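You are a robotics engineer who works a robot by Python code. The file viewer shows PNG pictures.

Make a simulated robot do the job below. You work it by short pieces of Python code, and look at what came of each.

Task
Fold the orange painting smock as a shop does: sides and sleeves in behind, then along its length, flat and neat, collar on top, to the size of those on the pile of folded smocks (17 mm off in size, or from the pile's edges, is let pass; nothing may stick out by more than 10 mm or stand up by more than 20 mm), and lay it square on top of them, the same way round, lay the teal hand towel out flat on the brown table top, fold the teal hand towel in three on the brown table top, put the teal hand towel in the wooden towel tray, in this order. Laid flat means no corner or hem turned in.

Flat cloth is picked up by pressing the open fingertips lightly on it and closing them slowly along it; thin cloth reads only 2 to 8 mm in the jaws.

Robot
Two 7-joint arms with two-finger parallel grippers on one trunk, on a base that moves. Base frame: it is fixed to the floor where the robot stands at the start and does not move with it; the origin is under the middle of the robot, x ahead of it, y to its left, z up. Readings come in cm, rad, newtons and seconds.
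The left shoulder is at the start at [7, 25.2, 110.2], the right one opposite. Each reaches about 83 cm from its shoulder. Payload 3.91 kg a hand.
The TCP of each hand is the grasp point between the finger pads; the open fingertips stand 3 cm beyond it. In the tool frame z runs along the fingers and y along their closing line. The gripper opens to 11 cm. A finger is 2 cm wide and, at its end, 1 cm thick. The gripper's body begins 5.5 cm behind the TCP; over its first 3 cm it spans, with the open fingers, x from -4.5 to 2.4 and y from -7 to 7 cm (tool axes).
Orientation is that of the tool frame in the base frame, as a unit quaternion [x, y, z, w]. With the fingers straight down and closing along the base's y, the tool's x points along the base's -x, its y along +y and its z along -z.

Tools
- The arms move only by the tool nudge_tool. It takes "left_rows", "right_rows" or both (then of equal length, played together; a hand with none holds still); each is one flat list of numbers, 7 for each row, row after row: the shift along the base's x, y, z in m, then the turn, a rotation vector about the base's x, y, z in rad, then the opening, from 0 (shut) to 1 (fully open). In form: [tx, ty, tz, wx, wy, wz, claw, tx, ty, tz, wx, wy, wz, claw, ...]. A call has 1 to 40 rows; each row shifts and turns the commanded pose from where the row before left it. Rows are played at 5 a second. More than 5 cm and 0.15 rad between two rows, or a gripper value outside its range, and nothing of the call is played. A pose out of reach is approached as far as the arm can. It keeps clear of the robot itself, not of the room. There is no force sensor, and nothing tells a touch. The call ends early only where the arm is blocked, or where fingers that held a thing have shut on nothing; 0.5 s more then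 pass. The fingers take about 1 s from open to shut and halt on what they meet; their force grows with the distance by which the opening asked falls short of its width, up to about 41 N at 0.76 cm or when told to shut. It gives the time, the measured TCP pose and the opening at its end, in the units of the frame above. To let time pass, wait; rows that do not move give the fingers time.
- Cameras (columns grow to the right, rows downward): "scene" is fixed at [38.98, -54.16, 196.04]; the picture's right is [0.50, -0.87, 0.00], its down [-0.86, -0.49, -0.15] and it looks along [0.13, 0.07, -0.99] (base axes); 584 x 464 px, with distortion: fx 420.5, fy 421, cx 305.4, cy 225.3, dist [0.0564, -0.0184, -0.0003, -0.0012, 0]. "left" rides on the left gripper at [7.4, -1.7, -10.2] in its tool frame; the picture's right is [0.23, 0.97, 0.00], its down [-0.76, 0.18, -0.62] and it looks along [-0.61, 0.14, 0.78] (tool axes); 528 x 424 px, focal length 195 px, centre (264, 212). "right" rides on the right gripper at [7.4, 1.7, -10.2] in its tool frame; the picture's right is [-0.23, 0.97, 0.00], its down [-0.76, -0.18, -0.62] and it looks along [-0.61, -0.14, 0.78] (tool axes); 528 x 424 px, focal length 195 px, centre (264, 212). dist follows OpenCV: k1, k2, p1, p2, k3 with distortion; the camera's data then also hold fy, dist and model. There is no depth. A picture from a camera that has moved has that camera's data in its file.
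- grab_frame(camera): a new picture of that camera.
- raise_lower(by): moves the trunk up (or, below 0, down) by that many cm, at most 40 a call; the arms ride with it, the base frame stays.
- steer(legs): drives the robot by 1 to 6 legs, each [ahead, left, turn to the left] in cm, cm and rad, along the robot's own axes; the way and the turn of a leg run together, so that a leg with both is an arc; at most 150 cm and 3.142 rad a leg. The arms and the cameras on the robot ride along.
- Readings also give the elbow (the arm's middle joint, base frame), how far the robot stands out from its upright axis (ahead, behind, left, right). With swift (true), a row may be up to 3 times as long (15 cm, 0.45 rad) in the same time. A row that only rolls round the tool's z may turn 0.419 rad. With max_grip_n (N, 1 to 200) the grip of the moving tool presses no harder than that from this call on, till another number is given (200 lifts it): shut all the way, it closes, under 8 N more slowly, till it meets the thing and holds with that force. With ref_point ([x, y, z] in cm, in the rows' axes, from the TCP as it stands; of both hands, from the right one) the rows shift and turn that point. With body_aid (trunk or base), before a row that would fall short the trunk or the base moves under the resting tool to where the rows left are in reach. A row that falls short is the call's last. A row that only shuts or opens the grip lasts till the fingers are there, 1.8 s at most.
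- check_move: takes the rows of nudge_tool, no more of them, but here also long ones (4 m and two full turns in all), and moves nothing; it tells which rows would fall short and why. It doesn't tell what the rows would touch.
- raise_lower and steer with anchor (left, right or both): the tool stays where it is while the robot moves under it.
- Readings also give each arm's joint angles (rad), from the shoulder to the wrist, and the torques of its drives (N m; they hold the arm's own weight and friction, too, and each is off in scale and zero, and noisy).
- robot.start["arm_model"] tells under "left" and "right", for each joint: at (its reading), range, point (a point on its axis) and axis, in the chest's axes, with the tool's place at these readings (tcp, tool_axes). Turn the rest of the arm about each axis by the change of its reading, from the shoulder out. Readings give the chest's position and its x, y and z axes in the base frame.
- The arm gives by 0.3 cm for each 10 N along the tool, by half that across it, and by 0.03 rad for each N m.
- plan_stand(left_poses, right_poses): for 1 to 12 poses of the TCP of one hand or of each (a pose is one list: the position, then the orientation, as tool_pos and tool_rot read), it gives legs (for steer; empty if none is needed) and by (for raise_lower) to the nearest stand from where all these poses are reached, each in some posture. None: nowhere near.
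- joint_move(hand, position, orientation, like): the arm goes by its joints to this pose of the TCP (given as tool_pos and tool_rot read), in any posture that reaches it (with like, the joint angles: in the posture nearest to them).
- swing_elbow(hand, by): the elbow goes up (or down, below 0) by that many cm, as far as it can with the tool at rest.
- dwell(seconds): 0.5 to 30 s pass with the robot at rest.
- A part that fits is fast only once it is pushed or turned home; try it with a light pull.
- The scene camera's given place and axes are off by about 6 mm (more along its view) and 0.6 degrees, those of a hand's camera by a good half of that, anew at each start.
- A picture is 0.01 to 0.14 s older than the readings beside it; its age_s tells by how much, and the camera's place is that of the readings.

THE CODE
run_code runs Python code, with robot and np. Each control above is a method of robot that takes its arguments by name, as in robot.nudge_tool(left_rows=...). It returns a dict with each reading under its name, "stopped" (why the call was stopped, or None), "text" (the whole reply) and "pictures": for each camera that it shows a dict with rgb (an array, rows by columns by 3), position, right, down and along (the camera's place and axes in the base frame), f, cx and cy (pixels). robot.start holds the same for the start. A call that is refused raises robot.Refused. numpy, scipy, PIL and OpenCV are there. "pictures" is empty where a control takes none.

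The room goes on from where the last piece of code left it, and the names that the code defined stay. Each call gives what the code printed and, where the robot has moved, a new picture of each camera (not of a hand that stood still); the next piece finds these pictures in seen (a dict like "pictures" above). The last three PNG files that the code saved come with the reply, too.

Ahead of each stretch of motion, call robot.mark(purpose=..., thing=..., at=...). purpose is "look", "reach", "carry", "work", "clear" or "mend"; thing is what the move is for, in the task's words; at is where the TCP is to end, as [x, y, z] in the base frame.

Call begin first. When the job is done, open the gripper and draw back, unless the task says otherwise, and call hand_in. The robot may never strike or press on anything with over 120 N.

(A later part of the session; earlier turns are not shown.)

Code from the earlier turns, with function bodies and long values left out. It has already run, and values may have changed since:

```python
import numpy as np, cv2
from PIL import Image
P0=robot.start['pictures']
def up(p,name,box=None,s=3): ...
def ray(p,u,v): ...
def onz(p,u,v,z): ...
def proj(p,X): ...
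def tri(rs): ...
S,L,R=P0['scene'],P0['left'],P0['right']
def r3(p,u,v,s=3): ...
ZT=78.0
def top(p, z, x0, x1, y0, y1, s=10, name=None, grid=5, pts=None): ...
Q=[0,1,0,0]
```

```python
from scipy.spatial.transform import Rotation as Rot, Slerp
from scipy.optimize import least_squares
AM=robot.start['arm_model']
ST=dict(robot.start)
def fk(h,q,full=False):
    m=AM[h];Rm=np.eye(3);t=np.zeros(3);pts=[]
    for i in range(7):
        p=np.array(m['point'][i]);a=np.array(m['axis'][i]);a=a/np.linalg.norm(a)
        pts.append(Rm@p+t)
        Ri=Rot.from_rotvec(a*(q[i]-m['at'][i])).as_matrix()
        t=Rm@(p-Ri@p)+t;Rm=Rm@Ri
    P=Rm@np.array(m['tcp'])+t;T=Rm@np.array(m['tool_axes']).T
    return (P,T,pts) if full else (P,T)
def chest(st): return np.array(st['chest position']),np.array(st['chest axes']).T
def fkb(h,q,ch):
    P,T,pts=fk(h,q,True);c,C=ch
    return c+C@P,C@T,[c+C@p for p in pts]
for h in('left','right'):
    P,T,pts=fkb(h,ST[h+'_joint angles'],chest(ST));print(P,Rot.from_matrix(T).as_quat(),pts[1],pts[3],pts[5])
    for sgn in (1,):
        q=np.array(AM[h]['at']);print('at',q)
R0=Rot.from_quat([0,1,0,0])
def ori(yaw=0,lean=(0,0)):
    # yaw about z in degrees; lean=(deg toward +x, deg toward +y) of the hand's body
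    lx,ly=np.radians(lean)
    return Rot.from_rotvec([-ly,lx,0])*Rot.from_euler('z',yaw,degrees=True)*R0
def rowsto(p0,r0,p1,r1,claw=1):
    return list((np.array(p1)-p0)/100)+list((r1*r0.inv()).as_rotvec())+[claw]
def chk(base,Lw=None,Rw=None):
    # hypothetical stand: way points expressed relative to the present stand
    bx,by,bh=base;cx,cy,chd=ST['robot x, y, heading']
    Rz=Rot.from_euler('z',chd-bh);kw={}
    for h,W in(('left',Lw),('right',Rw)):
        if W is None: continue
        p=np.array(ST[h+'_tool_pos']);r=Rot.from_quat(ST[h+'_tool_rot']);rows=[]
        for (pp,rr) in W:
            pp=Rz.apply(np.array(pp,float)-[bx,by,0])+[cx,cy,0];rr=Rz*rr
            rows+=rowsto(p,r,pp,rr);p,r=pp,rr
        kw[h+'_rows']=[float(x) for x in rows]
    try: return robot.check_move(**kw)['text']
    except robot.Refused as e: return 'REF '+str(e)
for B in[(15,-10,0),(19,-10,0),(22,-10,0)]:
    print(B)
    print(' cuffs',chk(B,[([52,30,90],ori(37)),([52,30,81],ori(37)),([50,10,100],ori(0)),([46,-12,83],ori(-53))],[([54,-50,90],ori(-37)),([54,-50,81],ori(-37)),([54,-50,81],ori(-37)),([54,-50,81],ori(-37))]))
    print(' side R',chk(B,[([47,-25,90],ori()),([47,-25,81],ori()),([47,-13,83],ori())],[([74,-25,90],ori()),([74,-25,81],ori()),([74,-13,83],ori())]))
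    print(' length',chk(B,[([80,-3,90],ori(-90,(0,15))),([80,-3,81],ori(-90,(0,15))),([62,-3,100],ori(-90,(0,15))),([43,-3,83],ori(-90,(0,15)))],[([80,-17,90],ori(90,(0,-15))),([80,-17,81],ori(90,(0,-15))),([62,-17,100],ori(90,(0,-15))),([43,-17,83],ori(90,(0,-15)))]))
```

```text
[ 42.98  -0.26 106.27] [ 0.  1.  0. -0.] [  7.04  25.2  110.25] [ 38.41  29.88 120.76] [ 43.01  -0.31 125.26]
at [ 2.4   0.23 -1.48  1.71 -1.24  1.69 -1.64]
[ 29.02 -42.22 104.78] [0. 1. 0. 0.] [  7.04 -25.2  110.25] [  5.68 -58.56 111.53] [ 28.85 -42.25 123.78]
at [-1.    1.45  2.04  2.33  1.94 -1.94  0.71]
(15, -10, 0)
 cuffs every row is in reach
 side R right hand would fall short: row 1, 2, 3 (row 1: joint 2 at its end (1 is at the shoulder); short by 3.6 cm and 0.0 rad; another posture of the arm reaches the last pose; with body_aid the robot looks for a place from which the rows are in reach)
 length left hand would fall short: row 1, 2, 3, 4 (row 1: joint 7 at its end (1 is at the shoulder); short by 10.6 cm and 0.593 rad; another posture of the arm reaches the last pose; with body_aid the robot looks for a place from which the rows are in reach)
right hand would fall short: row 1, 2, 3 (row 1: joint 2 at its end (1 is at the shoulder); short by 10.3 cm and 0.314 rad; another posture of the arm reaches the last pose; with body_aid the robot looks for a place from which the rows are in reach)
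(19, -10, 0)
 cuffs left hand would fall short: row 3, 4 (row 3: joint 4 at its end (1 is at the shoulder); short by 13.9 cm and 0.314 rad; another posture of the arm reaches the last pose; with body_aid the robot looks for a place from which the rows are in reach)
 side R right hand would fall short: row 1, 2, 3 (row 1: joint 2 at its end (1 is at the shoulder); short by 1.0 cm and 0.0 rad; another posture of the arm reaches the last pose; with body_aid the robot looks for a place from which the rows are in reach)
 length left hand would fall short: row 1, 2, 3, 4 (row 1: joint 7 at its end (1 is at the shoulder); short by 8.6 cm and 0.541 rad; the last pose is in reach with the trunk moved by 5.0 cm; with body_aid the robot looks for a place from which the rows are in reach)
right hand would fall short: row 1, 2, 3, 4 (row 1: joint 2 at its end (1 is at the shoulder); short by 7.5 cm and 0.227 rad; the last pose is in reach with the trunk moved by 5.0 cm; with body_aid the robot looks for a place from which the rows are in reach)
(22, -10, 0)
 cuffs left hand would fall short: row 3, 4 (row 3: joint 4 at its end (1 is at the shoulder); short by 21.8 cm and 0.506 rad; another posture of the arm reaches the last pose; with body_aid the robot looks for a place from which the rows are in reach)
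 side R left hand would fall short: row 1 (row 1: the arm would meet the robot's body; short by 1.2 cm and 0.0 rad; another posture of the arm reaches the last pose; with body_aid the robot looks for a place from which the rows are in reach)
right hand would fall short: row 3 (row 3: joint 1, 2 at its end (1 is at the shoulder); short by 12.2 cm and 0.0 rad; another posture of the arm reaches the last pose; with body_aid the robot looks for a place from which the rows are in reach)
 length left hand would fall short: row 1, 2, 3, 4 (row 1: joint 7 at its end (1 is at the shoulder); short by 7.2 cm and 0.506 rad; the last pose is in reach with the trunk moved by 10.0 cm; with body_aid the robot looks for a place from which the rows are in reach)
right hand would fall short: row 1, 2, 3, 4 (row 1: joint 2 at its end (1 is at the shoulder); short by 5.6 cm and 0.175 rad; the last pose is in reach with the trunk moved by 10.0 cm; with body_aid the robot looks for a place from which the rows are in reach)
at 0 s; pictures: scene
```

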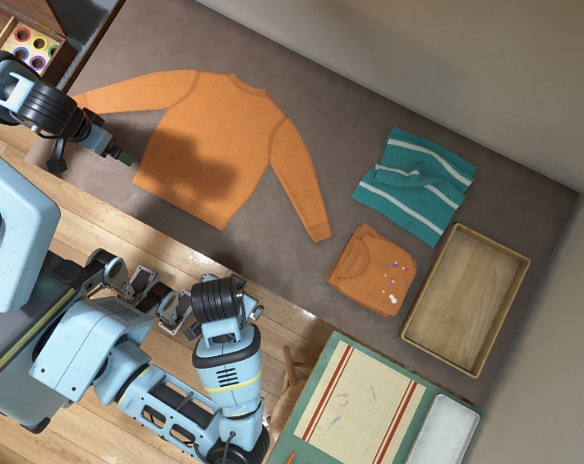

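```python
RG={h:np.array(AM[h]['range']) for h in AM}
_A={h:np.array([np.array(a)/np.linalg.norm(a) for a in AM[h]['axis']]) for h in AM}
_P={h:np.array(AM[h]['point']) for h in AM}
def rod(a,t):
    K=np.array([[0,-a[2],a[1]],[a[2],0,-a[0]],[-a[1],a[0],0]]);return np.eye(3)+np.sin(t)*K+(1-np.cos(t))*K@K
_T={h:Rot.from_matrix(np.array(AM[h]['tool_axes']).T).as_matrix() for h in AM}
def fkj(h,q,ch):
    c,C=ch;Rm=C.copy();t=c.copy();pts=[];ax=[]
    for i in range(7):
        p=_P[h][i];a=_A[h][i];pts.append(Rm@p+t);ax.append(Rm@a)
        Ri=rod(a,q[i]-AM[h]['at'][i]);t=Rm@(p-Ri@p)+t;Rm=Rm@Ri
    P=Rm@np.array(AM[h]['tcp'])+t;T=Rm@_T[h]
    pts=np.array(pts);ax=np.array(ax)
    J=np.vstack([np.cross(ax,P-pts).T/30,ax.T])
    return P,T,J,pts
def ik(h,p,r,q,ch,it=60,null=0.15):
    q=np.array(q,float);lo,hi=RG[h].T;Rt=r.as_matrix()
    for k in range(it):
        P,T,J,pts=fkj(h,q,ch)
        e=np.r_[(p-P)/30,Rot.from_matrix(Rt@T.T).as_rotvec()]
        Jp=J.T@np.linalg.inv(J@J.T+1e-4*np.eye(6))
        g=np.exp(-(q-lo)/.25)-np.exp(-(hi-q)/.25)
        d=Jp@e+(np.eye(7)-Jp@J)@g*(null if k<it-6 else 0)
        d*=min(1,.4/(np.abs(d).max()+1e-9));q=np.clip(q+d,lo,hi)
    P,T,J,pts=fkj(h,q,ch)
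    err=np.linalg.norm(p-P)+30*np.linalg.norm(Rot.from_matrix(Rt@T.T).as_rotvec())
    return q,err,np.minimum(q-lo,hi-q).min(),pts
def chest_at(base,dz=0):
    c,C=chest(robot.start);c=c-[-0.04,-0.09,0];Rz=Rot.from_euler('z',base[2]).as_matrix()
    C=Rot.from_matrix(C).as_matrix()
    return Rz@c+[base[0],base[1],dz],Rz@C
rng=np.random.default_rng(0)
def sols(h,p,r,ch,n=25):
    out={}
    for i in range(n):
        q,e,m,pts=ik(h,np.array(p,float),r,rng.uniform(*RG[h].T),ch)
        if e<.1:
            key=(int(np.sign(q[2])),int(np.sign(q[5])),int(np.sign(q[4])),int(q[0]>.6))
            if key not in out or m>out[key][1]: out[key]=(q,m,pts[3])
    return sorted(out.values(),key=lambda x:-x[1])
ch=chest_at((18,-10,0))
for h,p,r in[('right',[54,-50,81],ori(-37)),('right',[46,-8,83],ori(53)),('right',[74,-25,81],ori()),('right',[74,-13,83],ori()),('right',[47,4,81],ori()),('right',[80,-17,81],ori(90,(0,-15))),('right',[43,-17,83],ori(90,(0,-15))),
             ('left',[52,30,81],ori(37)),('left',[46,-12,83],ori(-53)),('left',[47,-25,81],ori()),('left',[74,4,81],ori()),('left',[80,-3,81],ori(-90,(0,15))),('left',[43,-3,83],ori(-90,(0,15)))]:
    print(h,p)
    for q,m,el in sols(h,p,r,ch)[:4]: print('   ',q,round(m,2),el)
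```

```text
right [54, -50, 81]
    [-0.51  1.7   0.63  2.21  1.38 -1.21  1.42] 0.3 [ 31.54 -67.87 111.35]
    [ 0.64  1.37 -0.36  2.21  1.27 -1.5   1.35] 0.3 [ 28.77 -67.52 103.02]
    [-0.15  1.9   0.16  2.21 -1.69  0.99 -1.68] 0.3 [ 34.3  -66.48 117.12]
    [ 0.64  1.38 -0.37  2.21 -1.87  1.5  -1.79] 0.3 [ 28.8  -67.54 103.14]
right [46, -8, 83]
    [ 1.95  0.12 -1.74  2.17  1.35 -1.49  1.14] 0.34 [ 58.06 -36.25 105.01]
    [ 2.04  0.1  -1.81  2.17 -1.75  1.4  -1.98] 0.34 [ 58.4  -35.66 107.79]
right [74, -25, 81]
    [ 2.05  0.5  -1.83  1.5   1.56 -1.29  1.01] 0.71 [ 55.69 -48.38 108.41]
    [ 2.09  0.49 -1.89  1.5  -1.54  1.26 -2.13] 0.68 [ 55.85 -48.11 109.42]
right [74, -13, 83]
    [ 2.06  0.2  -1.78  1.32 -1.55  1.35 -2.02] 0.6 [ 58.25 -38.72 108.57]
    [ 1.9   0.21 -1.54  1.32  1.4  -1.51  1.11] 0.49 [ 57.7  -39.11 104.23]
right [47, 4, 81]
    [ 1.67 -0.19 -1.58  1.74  1.17 -1.7   1.9 ] 0.21 [ 54.35 -25.83  97.07]
    [ 1.83 -0.2  -1.7   1.74 -1.83  1.54 -1.18] 0.2 [ 55.94 -25.49 101.82]
right [80, -17, 81]
    [ 1.88  0.3  -1.55  1.11  1.6  -1.26 -0.79] 0.7 [ 57.07 -42.13 103.65]
    [ 2.04  0.28 -1.86  1.11 -1.28  1.1   2.32] 0.68 [ 57.77 -41.59 107.81]
right [43, -17, 83]
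left [52, 30, 81]
    [-0.3   1.65  0.42  2.28  1.34 -1.23  1.44] 0.24 [ 29.71  48.37 110.85]
    [ 0.37  1.38 -0.12  2.28  1.25 -1.49  1.36] 0.24 [ 27.08  47.9  103.26]
    [ 1.65  1.54 -1.5   2.28  1.32 -1.31  1.42] 0.24 [ 28.86  48.45 108.74]
    [-0.82  1.61  0.96  2.28 -1.81  1.28 -1.72] 0.24 [ 29.13  48.44 109.46]
left [46, -12, 83]
    [ 1.97  0.11 -1.76  2.17  1.36 -1.47  1.15] 0.35 [ 58.18  16.09 105.81]
    [ 2.1   0.08 -1.86  2.17 -1.72  1.32 -1.96] 0.35 [ 58.49  15.09 109.93]
left [47, -25, 81]
    [ 1.76 -0.23 -1.65  1.69  1.25 -1.61  1.93] 0.17 [55.03  4.8  99.79]
    [ 1.82 -0.24 -1.69  1.69 -1.83  1.54 -1.2 ] 0.17 [ 55.54   4.62 101.62]
left [74, 4, 81]
    [ 2.01  0.47 -1.77  1.48 -1.62  1.33 -2.12] 0.67 [ 55.89  27.89 107.36]
    [ 1.84  0.48 -1.51  1.48  1.36 -1.5   1.  ] 0.51 [ 55.02  28.16 102.88]
left [80, -3, 81]
    [ 2.    0.29 -1.78  1.11  1.79 -1.14 -0.81] 0.69 [ 57.65  21.87 106.78]
    [ 1.66  0.25 -1.12  1.11 -1.89  1.49  2.32] 0.52 [55.64 20.82 97.92]
left [43, -3, 83]
at 0 s; pictures: none, as the robot has not moved
```

```python
print('red',tri([r3(S,66,104),r3(L,1326,698)]),'yellow',tri([r3(S,120,128),r3(L,1268,690)]),'blue',tri([r3(S,62,162),r3(L,1345,648)]))
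print('box far top corner',tri([r3(S,200,112),r3(L,1178,745)]))
for z in (78,84,90): print(z,onz(L,1298/3,492/3,z),onz(L,1365/3,530/3,z),onz(L,1298/3,428/3,z))
ch=chest_at((15,-10,0))
tg={'left':([52,24,97],ori(30),[1.65,1.3,-1.5,2.2,1.35,-1.3,1.4]),'right':([53,-46,97],ori(-30),[1.65,1.3,-1.5,2.2,1.35,-1.3,1.4])}
for h,(p,r,q0) in tg.items():
    q,e,m,pts=ik(h,np.array(p,float),r,q0,ch,null=0.03);print(h,q,e,m,pts[3])
    qa=np.array(ST[h+'_joint angles'])
    for s in np.linspace(0,1,7):
        P,T,J,pts=fkj(h,qa+(q-qa)*s,ch);print('   ',P,T[:,2],pts[3])
```

```text
red (array([62.33, 56.11, 76.9 ]), [0.07, 0.07]) yellow (array([62.99, 50.66, 76.39]), [0.08, 0.08]) blue (array([57.09, 53.6 , 76.35]), [0.04, 0.04])
box far top corner (array([67.06, 40.68, 81.63]), [0.01, 0.01])
78 [44.93 36.88 78.  ] [46.39 43.95 78.  ] [41.08 33.52 78.  ]
84 [43.48 30.82 84.  ] [44.72 36.8  84.  ] [40.24 27.98 84.  ]
90 [42.04 24.77 90.  ] [43.05 29.64 90.  ] [39.39 22.45 90.  ]
left [ 2.03  1.35 -1.3   2.3   1.71 -1.74  1.49] 1.7418320601295703e-14 0.2129462734969807 [ 32.29  47.1  110.49]
    [ 58.02 -10.17 106.27] [-0.  0. -1.] [ 53.45  19.97 120.76]
    [ 52.57 -15.13 111.06] [-0.38 -0.61 -0.69] [ 52.61  26.02 118.54]
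    [ 55.73 -15.23 121.15] [-0.24 -0.97 -0.08] [ 50.55  31.71 116.25]
    [ 66.09  -8.08 124.85] [ 0.34 -0.92  0.2 ] [ 47.34  36.82 114.11]
    [ 73.05   3.66 116.94] [ 0.79 -0.6  -0.12] [ 43.09  41.19 112.33]
    [ 67.8   15.18 103.91] [ 0.65 -0.25 -0.71] [ 38.    44.65 111.08]
    [52. 24. 97.] [-0. -0. -1.] [ 32.29  47.1  110.49]
right [ 2.02  1.38 -1.3   2.24  1.69 -1.74  1.4 ] 3.341548914094637e-14 0.2667574092987415 [ 31.29 -67.23 110.45]
    [ 44.06 -52.13 104.78] [ 0.01  0.   -1.  ] [ 20.72 -68.47 111.53]
    [ 45.07 -51.89 102.65] [ 0.01  0.07 -1.  ] [ 21.05 -68.49 109.29]
    [ 46.59 -50.72 100.62] [ 0.01  0.13 -0.99] [ 22.5  -68.39 107.29]
    [ 48.42 -48.88  99.01] [ 0.    0.16 -0.99] [ 24.86 -68.15 106.16]
    [ 50.26 -46.97  97.92] [-0.    0.15 -0.99] [ 27.59 -67.83 106.3 ]
    [ 51.83 -45.78  97.28] [-0.01  0.09 -1.  ] [ 29.96 -67.49 107.83]
    [ 53. -46.  97.] [ 0. -0. -1.] [ 31.29 -67.23 110.45]
at 0 s; pictures: none, as the robot has not moved
```

```python
def o3(p,u,v,z,s=3): return onz(p,(u+.5)/s-.5,(v+.5)/s-.5,z)
print('Lcuff',o3(L,1163,506,78.2),o3(L,1172,558,78.2),'Rcuff',o3(R,742,647,78.2),o3(R,720,687,78.2))
LOG=[]
def note(r):
    global ST
    ST={**ST,**{k:v for k,v in r.items() if k not in('pictures',)}};LOG.append(dict(ST))
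    if r.get('stopped'): print('STOPPED',r['stopped'])
    return r
def show():
    for h in('left','right'):
        print(h,ST[h+'_tool_pos'],ST[h+'_tool_rot'],'w',ST[h+'_grip_width'],'q',ST[h+'_joint angles'],'tq',ST[h+'_joint torques'])
    print('t',ST['t'],'base',ST['robot x, y, heading'],'chest',ST['chest position'])
PICS=[('scene',S),('left',L),('right',R)]
def snap(*cams):
    out=[]
    for c in cams:
        p=robot.grab_frame(camera=c)['pictures'][c];PICS.append((c,p));out.append(p)
    return out if len(out)>1 else out[0]
robot.mark(purpose='reach',thing='orange painting smock',at=[53,-48,93])
r=note(robot.steer(legs=[[15,-10,0]]));print(r['text'])
S1,L1,R1=snap('scene','left','right')
```

```text
Lcuff [47.87 27.95 78.2 ] [51.51 31.21 78.2 ] Rcuff [ 50.59 -51.41  78.2 ] [ 54.48 -54.55  78.2 ]
t: 1.9
left_tool_pos: [58.6, -10.46, 106.21]
left_tool_rot: [0.003, 1.0, 0.002, -0.001]
left_grip_width: 11.0
left_joint angles: [2.402, 0.23, -1.478, 1.709, -1.241, 1.689, -1.635]
left_joint torques: [20.14, 1.84, 6.49, -2.07, 0.02, 0.09, 0.03]
left_elbow: [54.01, 19.69, 120.7]
right_tool_pos: [44.52, -52.44, 104.76]
right_tool_rot: [0.003, 1.0, 0.001, 0.004]
right_grip_width: 11.0
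right_joint angles: [-1.0, 1.452, 2.039, 2.332, 1.939, -1.937, 0.714]
right_joint torques: [5.29, 0.11, 5.96, -2.24, 0.0, -0.01, -0.01]
right_elbow: [21.09, -68.71, 111.49]
trunk travel left (down, up): [-36.7, 14.7]
robot x, y, heading: [15.26, -9.75, 0.002]
stands out: [48.0, 30.0, 36.0, 66.0]
chest position: [20.87, -10.16, 111.23]
chest axes: [[0.8694, -0.0019, -0.494], [0.0023, 1.0, 0.0003], [0.494, -0.0014, 0.8694]]
at 2 s; pictures: scene, right, left
```

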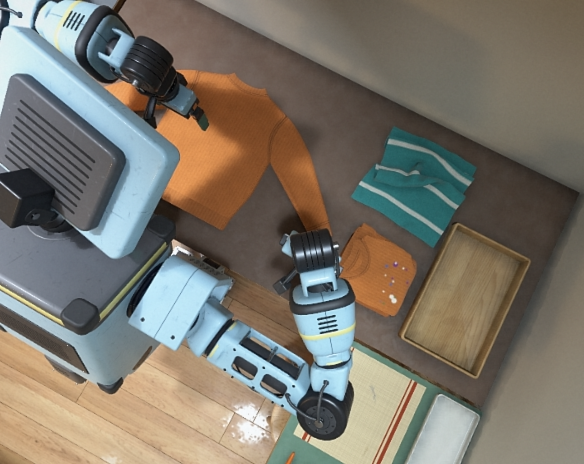

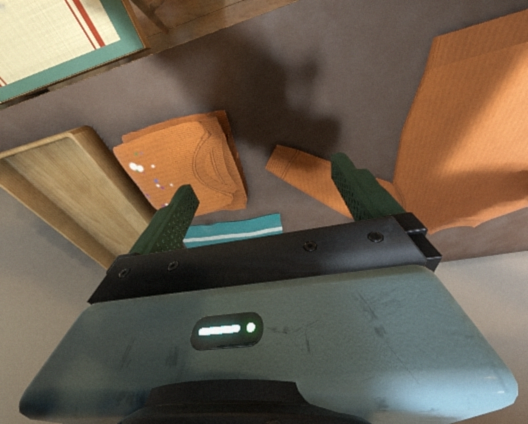

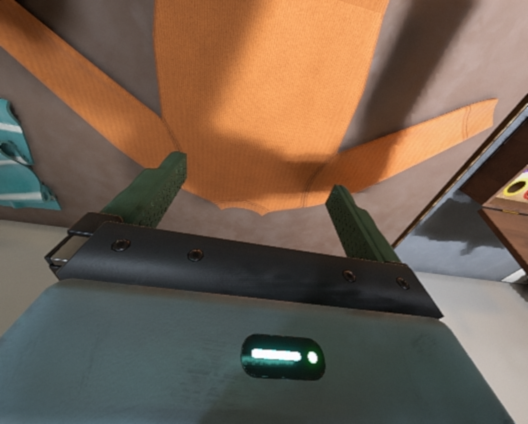

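```python
up(L1,'l1.png',(0,0,528,260),3);up(R1,'r1.png',(0,0,528,280),3);up(R1,'r1p.png',(100,95,300,235),8)
```

```text
at 2 s; pictures: l1.png, r1.png, r1p.png
```

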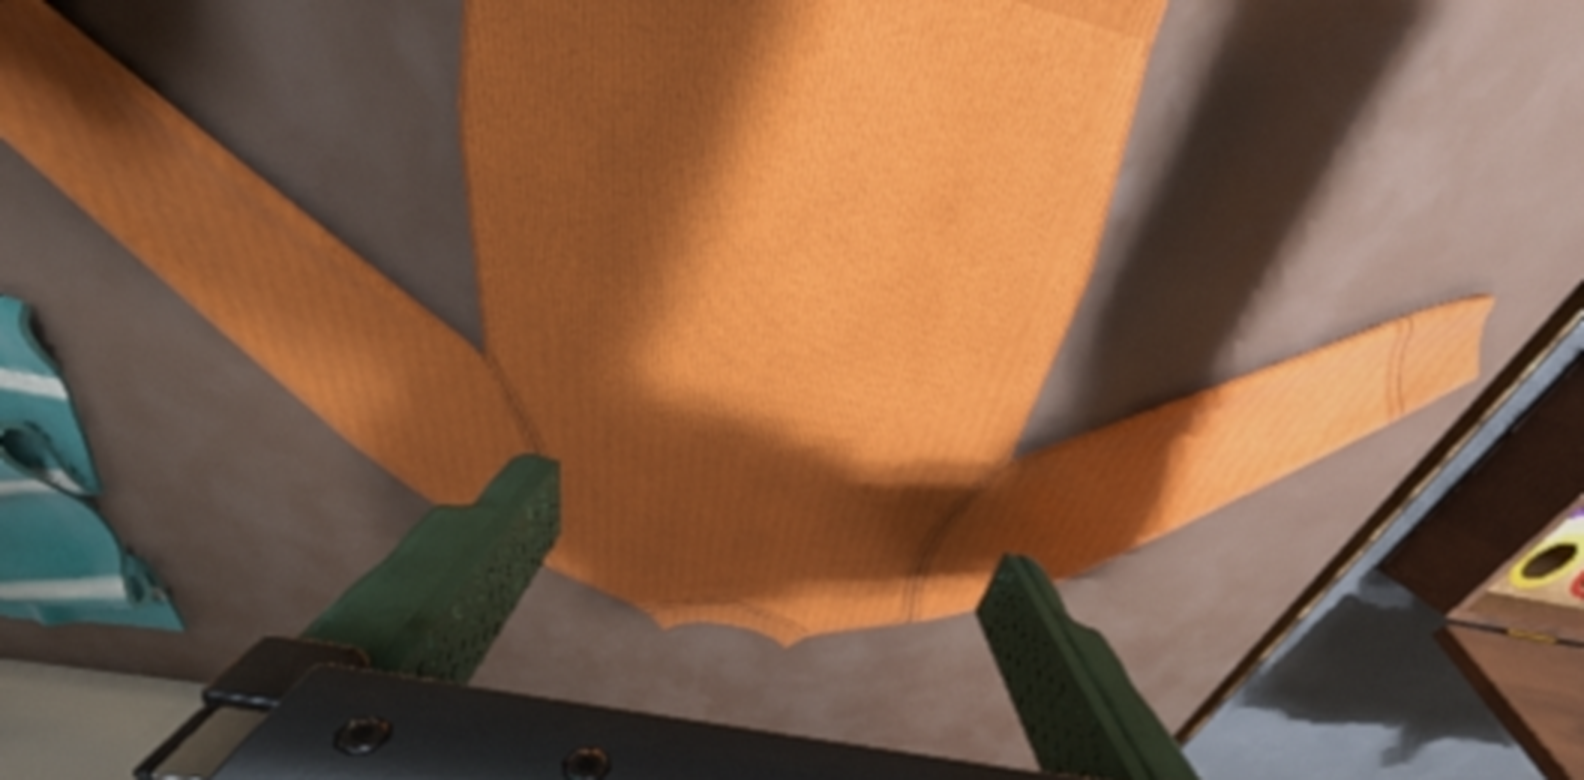

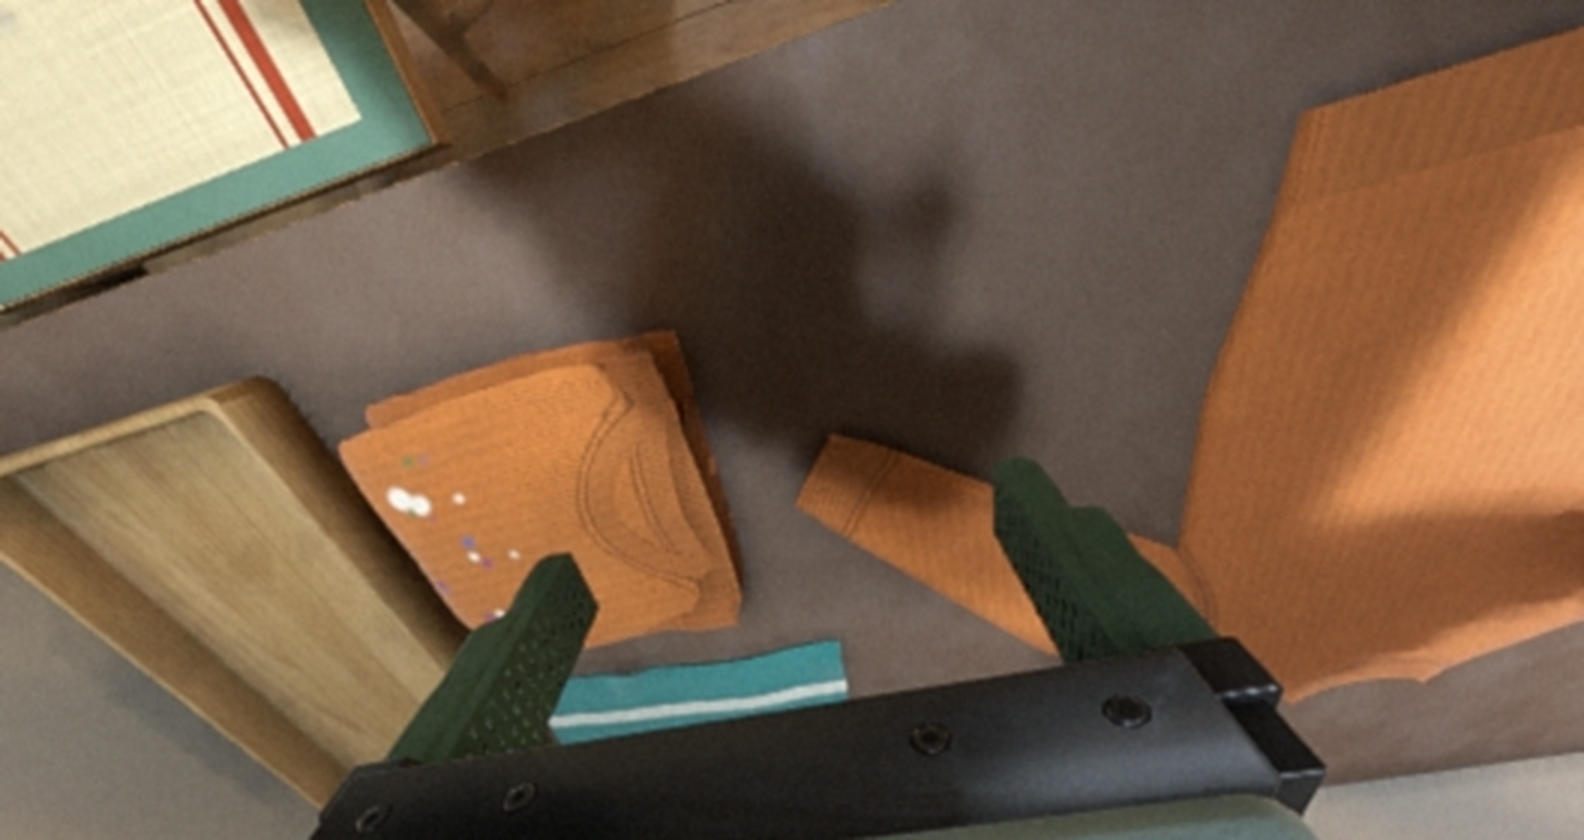

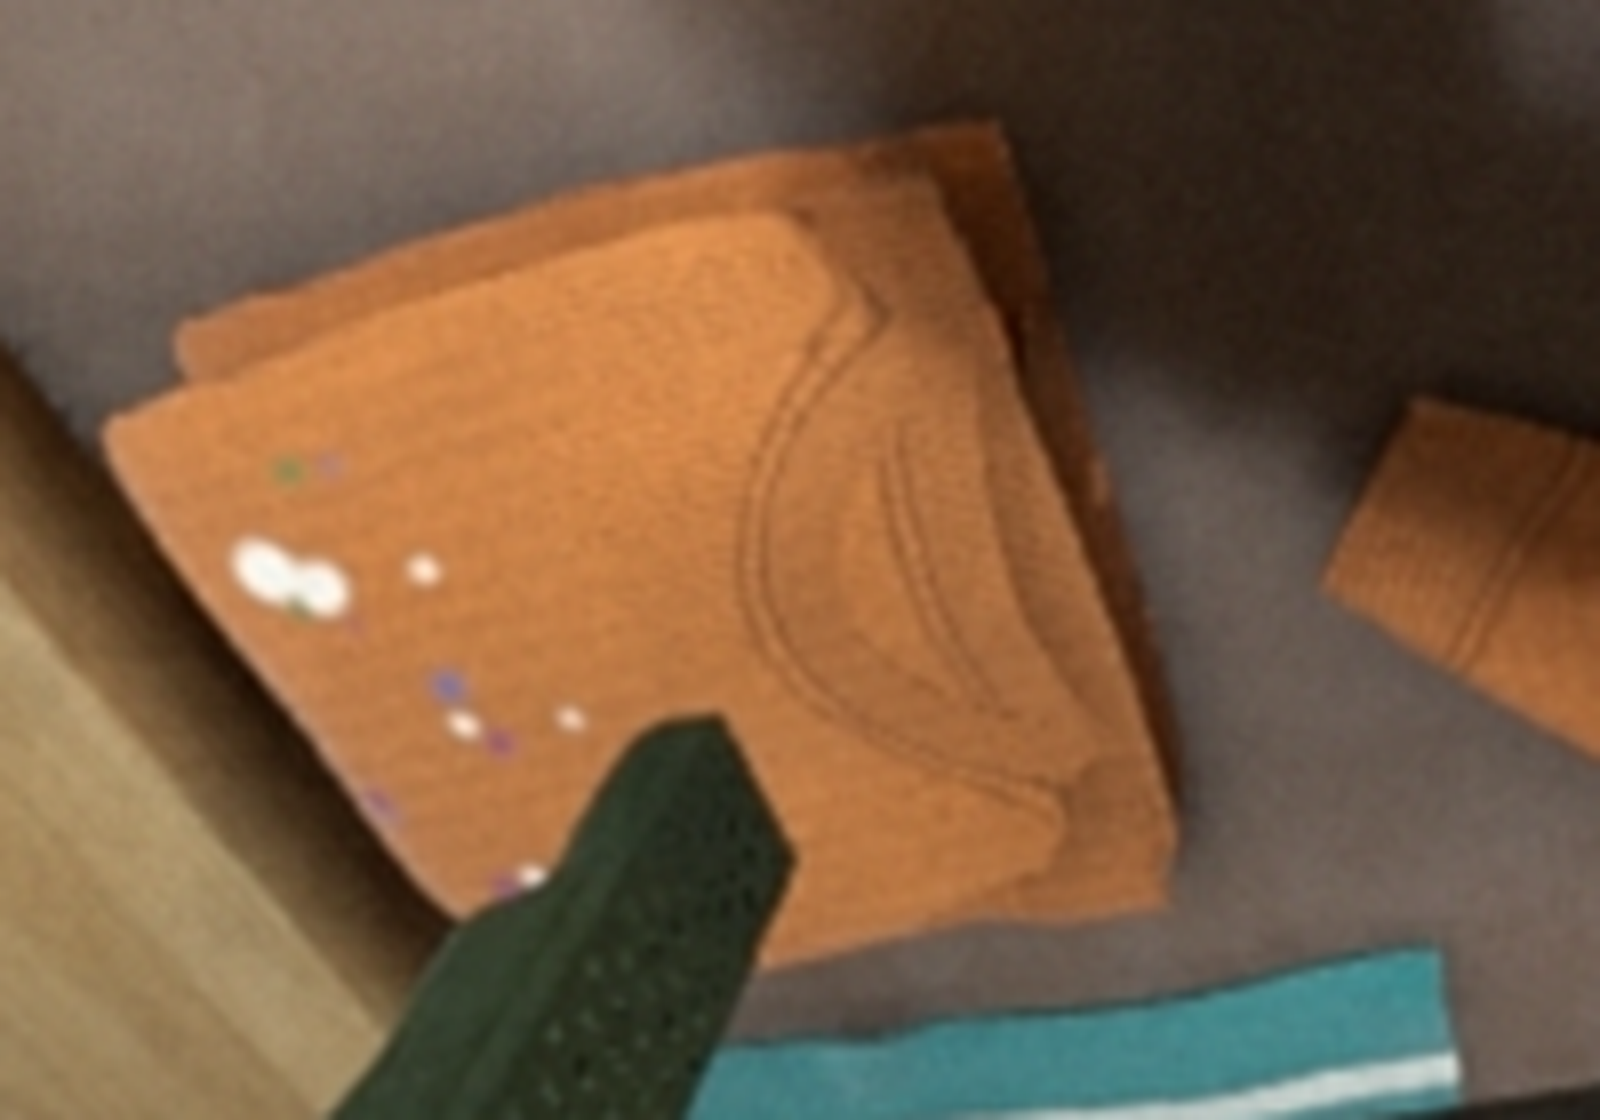

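```python
def pos(h): return np.array(ST[h+'_tool_pos'],float)
def rot(h): return Rot.from_quat(ST[h+'_tool_rot'])
def jm(h,p,r,q0):
    q,e,m,pts=ik(h,np.array(p,float),r,q0,chest(ST),null=0.02);print(h,'ik',q,round(e,3),round(m,2))
    return note(robot.joint_move(hand=h,position=[float(x) for x in p],orientation=[float(x) for x in r.as_quat()],like=[float(x) for x in q]))
robot.mark(purpose='reach',thing='orange painting smock',at=[53.2,-52.1,92])
jm('right',[53.2,-52.1,92],ori(-39),[1.7,1.4,-1.5,2.2,1.35,-1.3,1.4])
robot.mark(purpose='reach',thing='orange painting smock',at=[50.5,28.7,92])
jm('left',[50.5,28.7,92],ori(42),[1.7,1.4,-1.5,2.2,1.35,-1.3,1.4])
show()
S2,L2,R2=snap('scene','left','right')
up(L2,'l2.png',(0,0,528,280),3);up(R2,'r2.png',(0,0,528,280),3)
```

```text
right ik [ 1.89  1.52 -1.34  2.18  1.58 -1.6   1.34] 0.0 0.33
left ik [ 1.88  1.54 -1.34  2.32  1.59 -1.6   1.52] 0.0 0.19
left [50.53, 28.73, 92.01] [-0.36, 0.933, -0.002, -0.001] w 11.0 q [1.84, 1.546, -1.293, 2.321, 1.592, -1.593, 1.513] tq [8.24, 1.91, 5.45, 0.63, 0.02, 0.01, -0.07]
right [53.21, -52.1, 92.0] [0.331, 0.943, 0.002, 0.0] w 11.0 q [1.763, 1.522, -1.213, 2.18, 1.58, -1.604, 1.33] tq [8.35, 3.59, 7.38, -0.09, -0.02, -0.01, 0.03]
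t 13.9 base [15.29, -9.77, 0.002] chest [20.85, -10.15, 111.27]
at 14 s; pictures: scene, right, left, l2.png, r2.png
```

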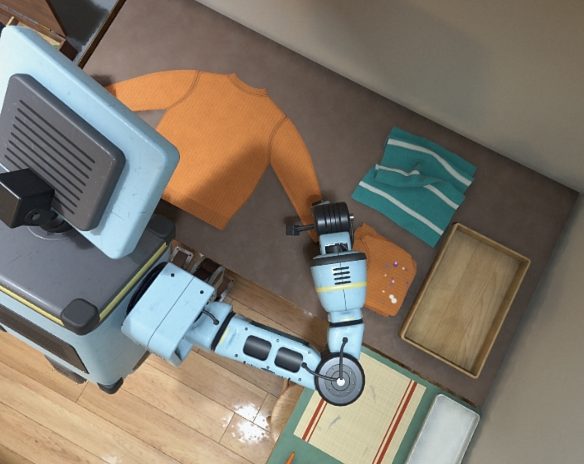

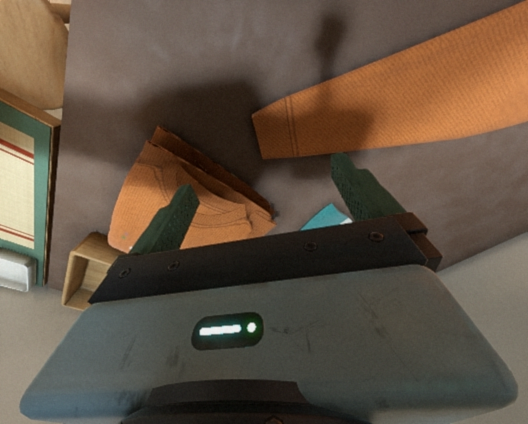

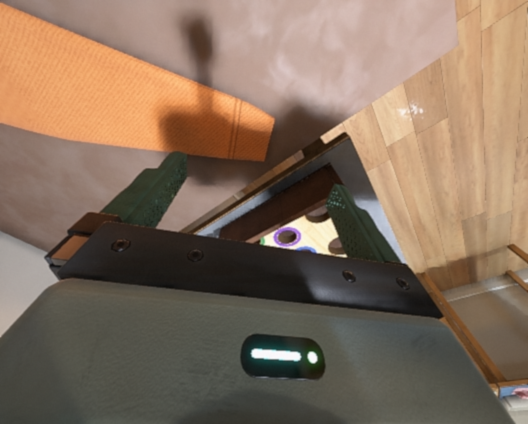

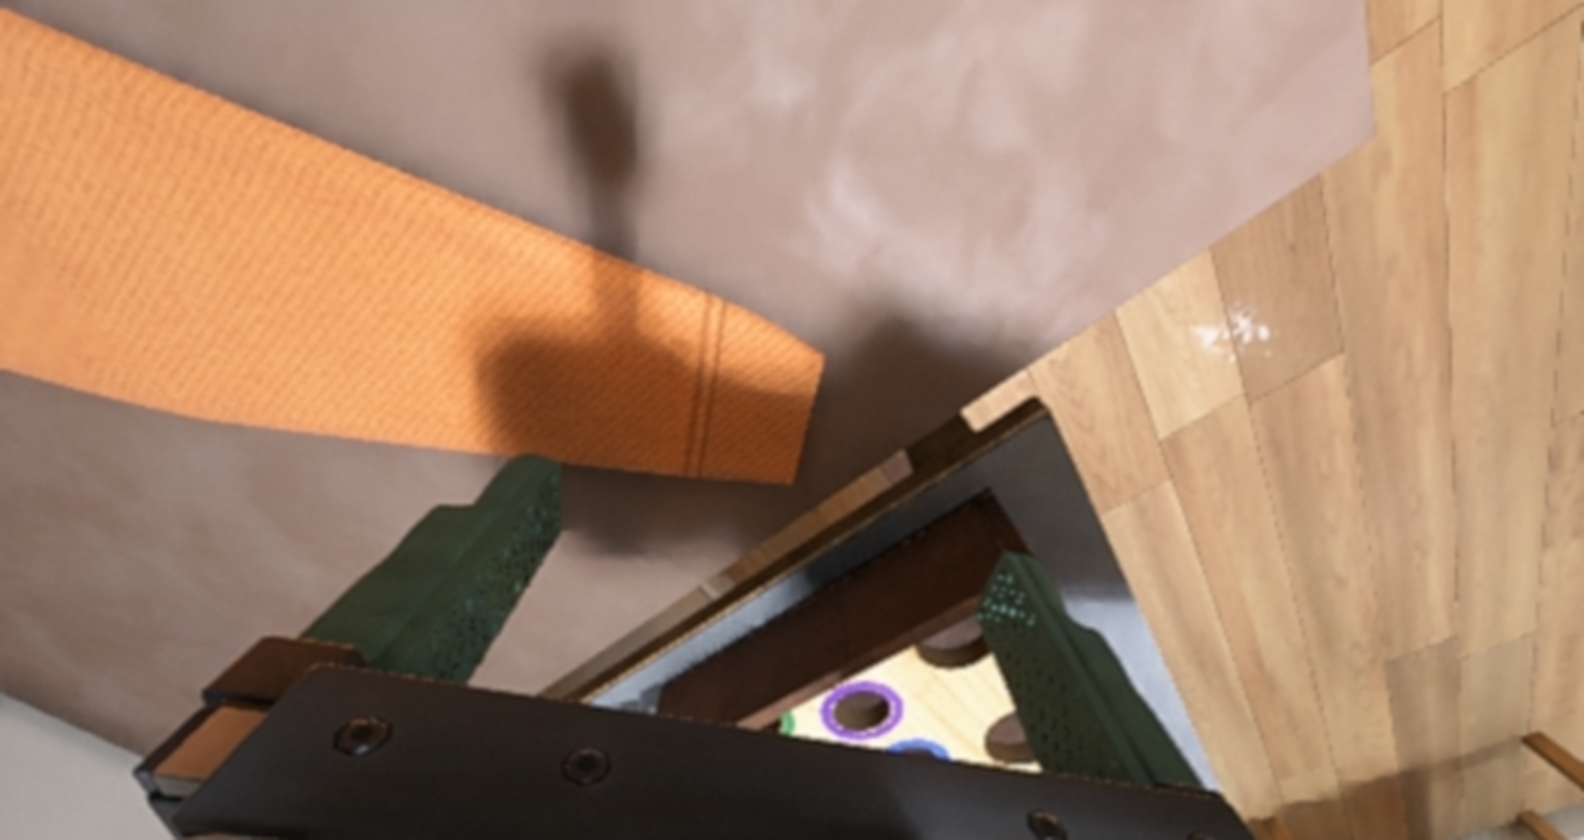

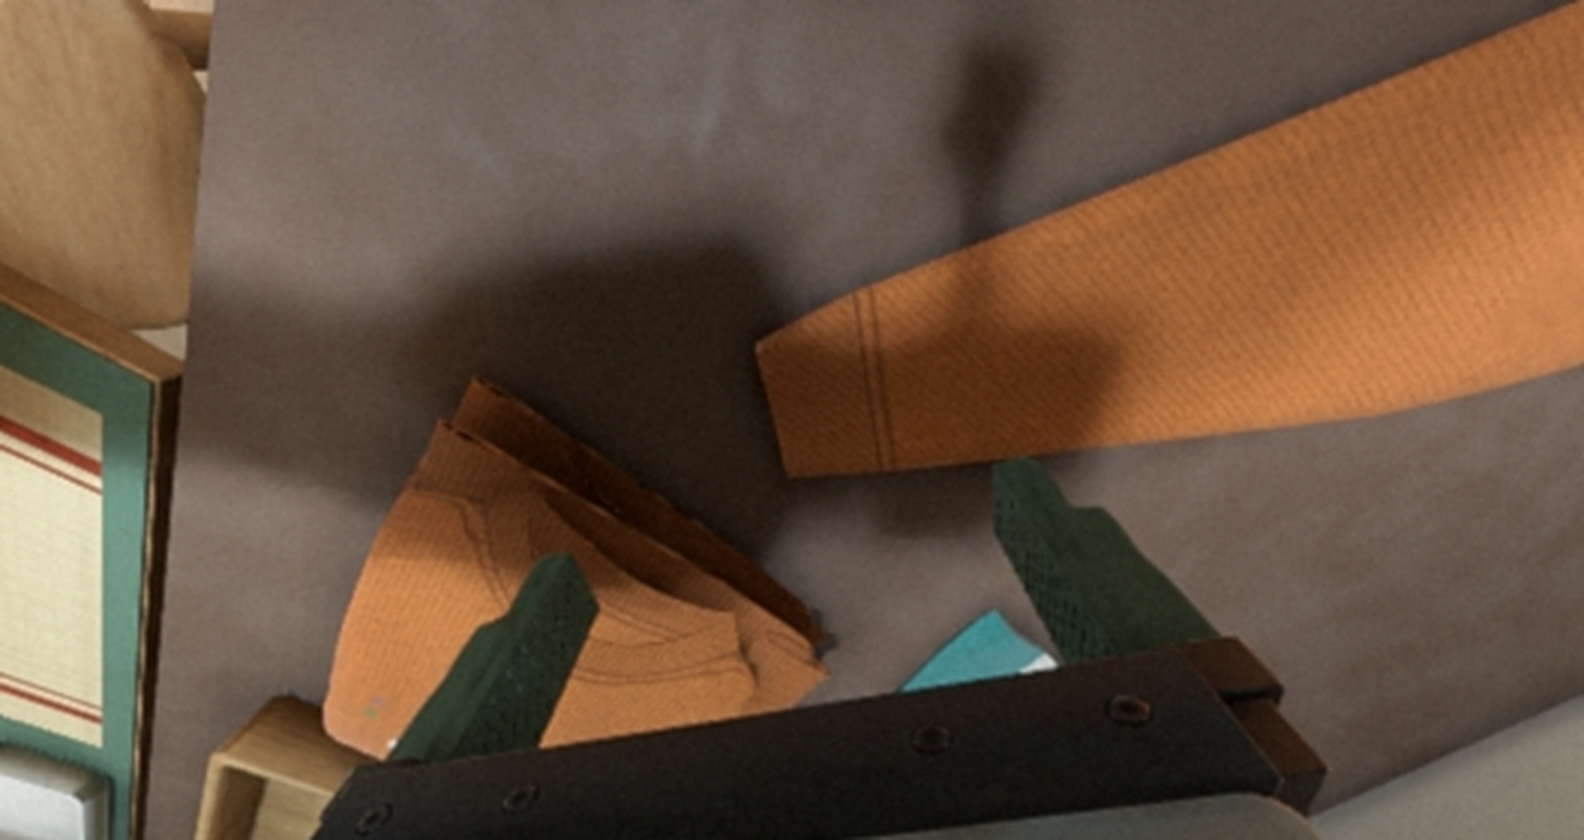

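```python
VW={'S':S,'L':L,'R':R,'L1':L1,'R1':R1,'L2':L2,'R2':R2}
OBS={ # name: (plane?, {view:(u,v) in 3x pictures})
'hemR':(1,{'S':(668,691),'L':(289,139),'R':(1060,467),'R1':(1304,110)}),
'hemL':(1,{'S':(396,546),'L':(860,274)}),
'pitL':(1,{'S':(498,328),'L':(812,611),'R':(1462,646),'L1':(1015,458)}),
'pitR':(1,{'S':(810,488),'L1':(484,355),'R1':(1178,548)}),
'tab':(2,{'S':(75,481),'L':(1431,217),'L2':(1376,137)}),
'cR1':(1,{'S':(948,728),'R':(742,647),'R1':(831,434),'R2':(755,346)}),
'cR2':(1,{'S':(996,709),'R':(720,687),'R1':(796,503),'R2':(787,478)}),
'cL1':(1,{'L':(1163,506),'L1':(1494,296),'L2':(825,356)}),
'cL2':(1,{'L':(1172,558),'L1':(1479,377),'L2':(795,485)}),
'colL':(1,{'S':(704,218),'L1':(786,648),'R1':(1424,683)}),
'colR':(1,{'S':(796,265),'L1':(665,629),'R1':(1293,701)}),
'tw1':(0,{'S':(1054,591),'R1':(839,641),'R2':(996,610)}),
'tw2':(0,{'S':(1183,378),'L':(131,735),'L1':(184,630)}),
'pc':(0,{'S':(976,843),'R':(617,586),'R1':(675,331),'R2':(474,376)}),
'pc2':(0,{'S':(1092,669),'R1':(738,624),'R2':(828,675)}),
'pc3':(0,{'S':(987,845),'R1':(650,352),'R2':(441,419)}),
'w1':(0,{'S':(1181,901),'R1':(400,499)}),
'w2':(0,{'S':(1150,874),'R1':(459,499)}),
'w3':(0,{'S':(1179,844),'R1':(474,556)}),
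'w4':(0,{'S':(1156,826),'R1':(514,554)}),
'gr':(0,{'S':(1150,909),'R1':(408,461),'R2':(371,712)}),
'green':(0,{'S':(1003,991),'R':(437,478),'R1':(432,143),'R2':(153,380)}),
'mat':(0,{'S':(1020,1020),'R':(384,466),'R1':(361,119),'R2':(102,414)}),
'purple':(0,{'S':(112,188),'L2':(862,710)}),
}
def corr(p,d):
    A=np.array([p['right'],p['down'],p['along']]).T;A=Rot.from_matrix(A).as_matrix()
    q=dict(p);q['position']=np.array(p['position'])+A@d[:3];A2=A@Rot.from_rotvec(d[3:]).as_matrix()
    q['right'],q['down'],q['along']=A2.T;return q
names=list(OBS);vn=list(VW)
def unpack(x):
    cam={'S':x[0:6],'L':x[6:12],'R':x[12:18]};z=x[18];pv=x[19:19+6*len(vn)].reshape(-1,6);X=x[19+6*len(vn):].reshape(-1,3)
    return cam,z,pv,X
def res(x):
    cam,z,pv,X=unpack(x);r=[]
    V={v:corr(VW[v],cam[v[0]]+pv[i]) for i,v in enumerate(vn)}
    for n,Xi in zip(names,X):
        pl,ob=OBS[n]
        for v,(a,b) in ob.items(): r+=list((proj(V[v],Xi)[0]-[(a+.5)/3-.5,(b+.5)/3-.5])/.5)
        if pl: r.append((Xi[2]-z-(0.2 if pl==1 else 0))/.1)
    r+=list(cam['S']/([.5,.5,1.]+[.008]*3))+list(cam['L']/([.25]*3+[.005]*3))+list(cam['R']/([.25]*3+[.005]*3))
    for i,v in enumerate(vn): r+=list(pv[i]/(([.15]*3+[.003]*3) if v[0]!='S' else [1e-3]*3+[1e-5]*3))
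    return np.array(r)
X0=[tri([r3(VW[v],*uv) for v,uv in OBS[n][1].items()])[0] for n in names]
sol=least_squares(res,np.r_[np.zeros(18),78,np.zeros(6*len(vn)),np.ravel(X0)],loss='soft_l1',x_scale='jac')
CAM,zt,pv,X=unpack(sol.x);print('cost',sol.cost,'zt',zt,'+-',np.sqrt(np.linalg.inv(sol.jac.T@sol.jac)[18,18]))
np.set_printoptions(precision=3)
for k in CAM: print(k,CAM[k])
print(pv)
np.set_printoptions(precision=2)
PT=dict(zip(names,X))
for n in names: print(n,PT[n])
```

```text
cost 27.93768355167354 zt 77.8784483157169 +- 0.29171089732368394
S [ 0.149  0.071 -0.575 -0.008  0.002  0.003]
L [ 0.104  0.207  0.156 -0.006 -0.001 -0.002]
R [ 0.079  0.025  0.05   0.003 -0.    -0.007]
[[ 0.     0.    -0.    -0.     0.     0.   ]
 [-0.036  0.126 -0.007 -0.    -0.     0.002]
 [ 0.067 -0.032 -0.032  0.001  0.001 -0.002]
 [ 0.022 -0.006  0.176 -0.001 -0.003 -0.   ]
 [ 0.085  0.003 -0.017  0.001  0.001 -0.   ]
 [ 0.051 -0.034 -0.064  0.     0.003 -0.003]
 [-0.156  0.038  0.073 -0.    -0.004  0.   ]]
hemR [ 40.54 -26.63  78.01]
hemL [39.78  2.99 78.07]
pitL [63.23  6.   78.1 ]
pitR [ 64.33 -28.29  78.05]
tab [30.44 32.51 77.75]
cR1 [ 50.46 -51.14  78.09]
cR2 [ 54.52 -54.39  78.09]
cL1 [48.38 28.02 78.28]
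cL2 [52.23 31.67 78.09]
colL [82.95 -5.52 78.11]
colR [ 83.13 -15.76  78.08]
tw1 [ 67.27 -53.56  77.88]
tw2 [ 91.67 -54.44  78.48]
pc [ 42.58 -58.65  78.29]
pc2 [ 61.71 -60.32  80.75]
pc3 [ 42.8  -59.6   80.79]
w1 [ 46.94 -77.04  82.15]
w2 [ 47.7  -73.5   82.26]
w3 [ 51.23 -74.45  82.78]
w4 [ 51.66 -71.9   82.79]
gr [ 45.01 -75.07  82.13]
green [ 32.18 -67.45  77.27]
mat [ 30.66 -70.27  77.34]
purple [56.46 44.59 79.11]
at 14 s; pictures: none, as the robot has not moved
```

```python
ZT=77.9
def cc(c,p): return corr(p,CAM[c[0].upper()])
def pics(*cams):
    o=[cc(c,snap(c)) for c in cams];return o if len(o)>1 else o[0]
CMD={'right':[np.array([53.2,-52.1,92.]),ori(-39),1.],'left':[np.array([50.5,28.7,92.]),ori(42),1.]}
def seg(a,b,n,ease=False):
    sl=Slerp([0,1],Rot.concatenate([a[1],b[1]]));out=[]
    for i in range(1,n+1):
        s=i/n
        if ease: s=.5*s+.5*(s*s*(3-2*s))
        out.append([np.array(a[0],float)*(1-s)+np.array(b[0],float)*s,sl(s),a[2]*(1-s)+b[2]*s])
    return out
def path(h,*W,start=None):
    # W: (pos,rot,claw,n)
    a=start or CMD[h];out=[]
    for p,r,c,n in W:
        b=[np.array(a[0] if p is None else p,float),a[1] if r is None else r,a[2] if c is None else c]
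        out+=seg(a,b,n);a=b
    return out
def mkrows(h,T):
    rows=[];a=CMD[h]
    for b in T: rows+=rowsto(a[0],a[1],b[0],b[1],float(np.clip(b[2],0,1)));a=b
    return [float(x) for x in rows]
def pad(h,T,n): return T+[T[-1]]*(n-len(T))
def go(left=None,right=None,check=False,force=False,**kw):
    TT={h:T for h,T in(('left',left),('right',right)) if T}
    n=max(len(T) for T in TT.values());TT={h:pad(h,T,n) for h,T in TT.items()}
    assert n<=40,n
    rows={h+'_rows':mkrows(h,T) for h,T in TT.items()}
    for k,v in rows.items():
        v=np.array(v).reshape(-1,7);assert np.linalg.norm(v[:,:3],axis=1).max()<=.05+1e-9 and np.linalg.norm(v[:,3:6],axis=1).max()<=.15+1e-9,(k,np.linalg.norm(v[:,:3],axis=1).max(),np.linalg.norm(v[:,3:6],axis=1).max())
    c=robot.check_move(**rows)['text']
    if check or ('every row is in reach' not in c and not force):
        print('CHECK:',c)
        if check: return c
        raise RuntimeError('not in reach')
    r=note(robot.nudge_tool(**rows,**kw))
    for h,T in TT.items():
        CMD[h]=list(T[-1])
        print(h,'cmd',CMD[h][0],'err',pos(h)-CMD[h][0],'rot',round(float((rot(h)*CMD[h][1].inv()).magnitude()),3),'w',ST[h+'_grip_width'],'tq',ST[h+'_joint torques'])
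    if r.get('stopped'): raise RuntimeError(r['text'])
    return r
def unit(v): v=np.array(v,float);return v/np.linalg.norm(v)
eR=(PT['cR1']+PT['cR2'])[:2]/2; d=(PT['cR2']-PT['cR1'])[:2]; iR=unit([-d[1],d[0]])
eL=np.array([50.25,29.8]); d=(PT['cL2']-PT['cL1'])[:2]; iL=unit([d[1],-d[0]])
print(eR,iR,eL,iL)
gR=eR+1.5*iR;gL=eL+1.5*iL
robot.mark(purpose='reach',thing='orange painting smock',at=[*map(float,gR),81.0])
go(left=path('left',([*gL,83.5],ori(43),.45,4),([*gL,81.7],None,None,2)),right=path('right',([*gR,83.5],ori(-39),.45,4),([*gR,81.7],None,None,2)))
L3,R3=pics('left','right');up(L3,'l.png',(100,80,430,280),4);up(R3,'r.png',(100,80,430,280),4)
```

```text
[ 52.49 -52.76] [0.62 0.78] [50.25 29.8 ] [ 0.69 -0.73]
left cmd [51.28 28.71 81.7 ] err [ 0.05 -0.01 -0.02] rot 0.002 w 4.94 tq [9.87, 4.53, 5.26, 2.57, -0.04, 0.0, 0.01]
right cmd [ 53.43 -51.59  81.7 ] err [ 0.08 -0.03 -0.01] rot 0.003 w 4.99 tq [8.63, 6.43, 7.08, 1.23, 0.02, 0.07, 0.03]
at 16 s; pictures: scene, right, left, l.png, r.png
```

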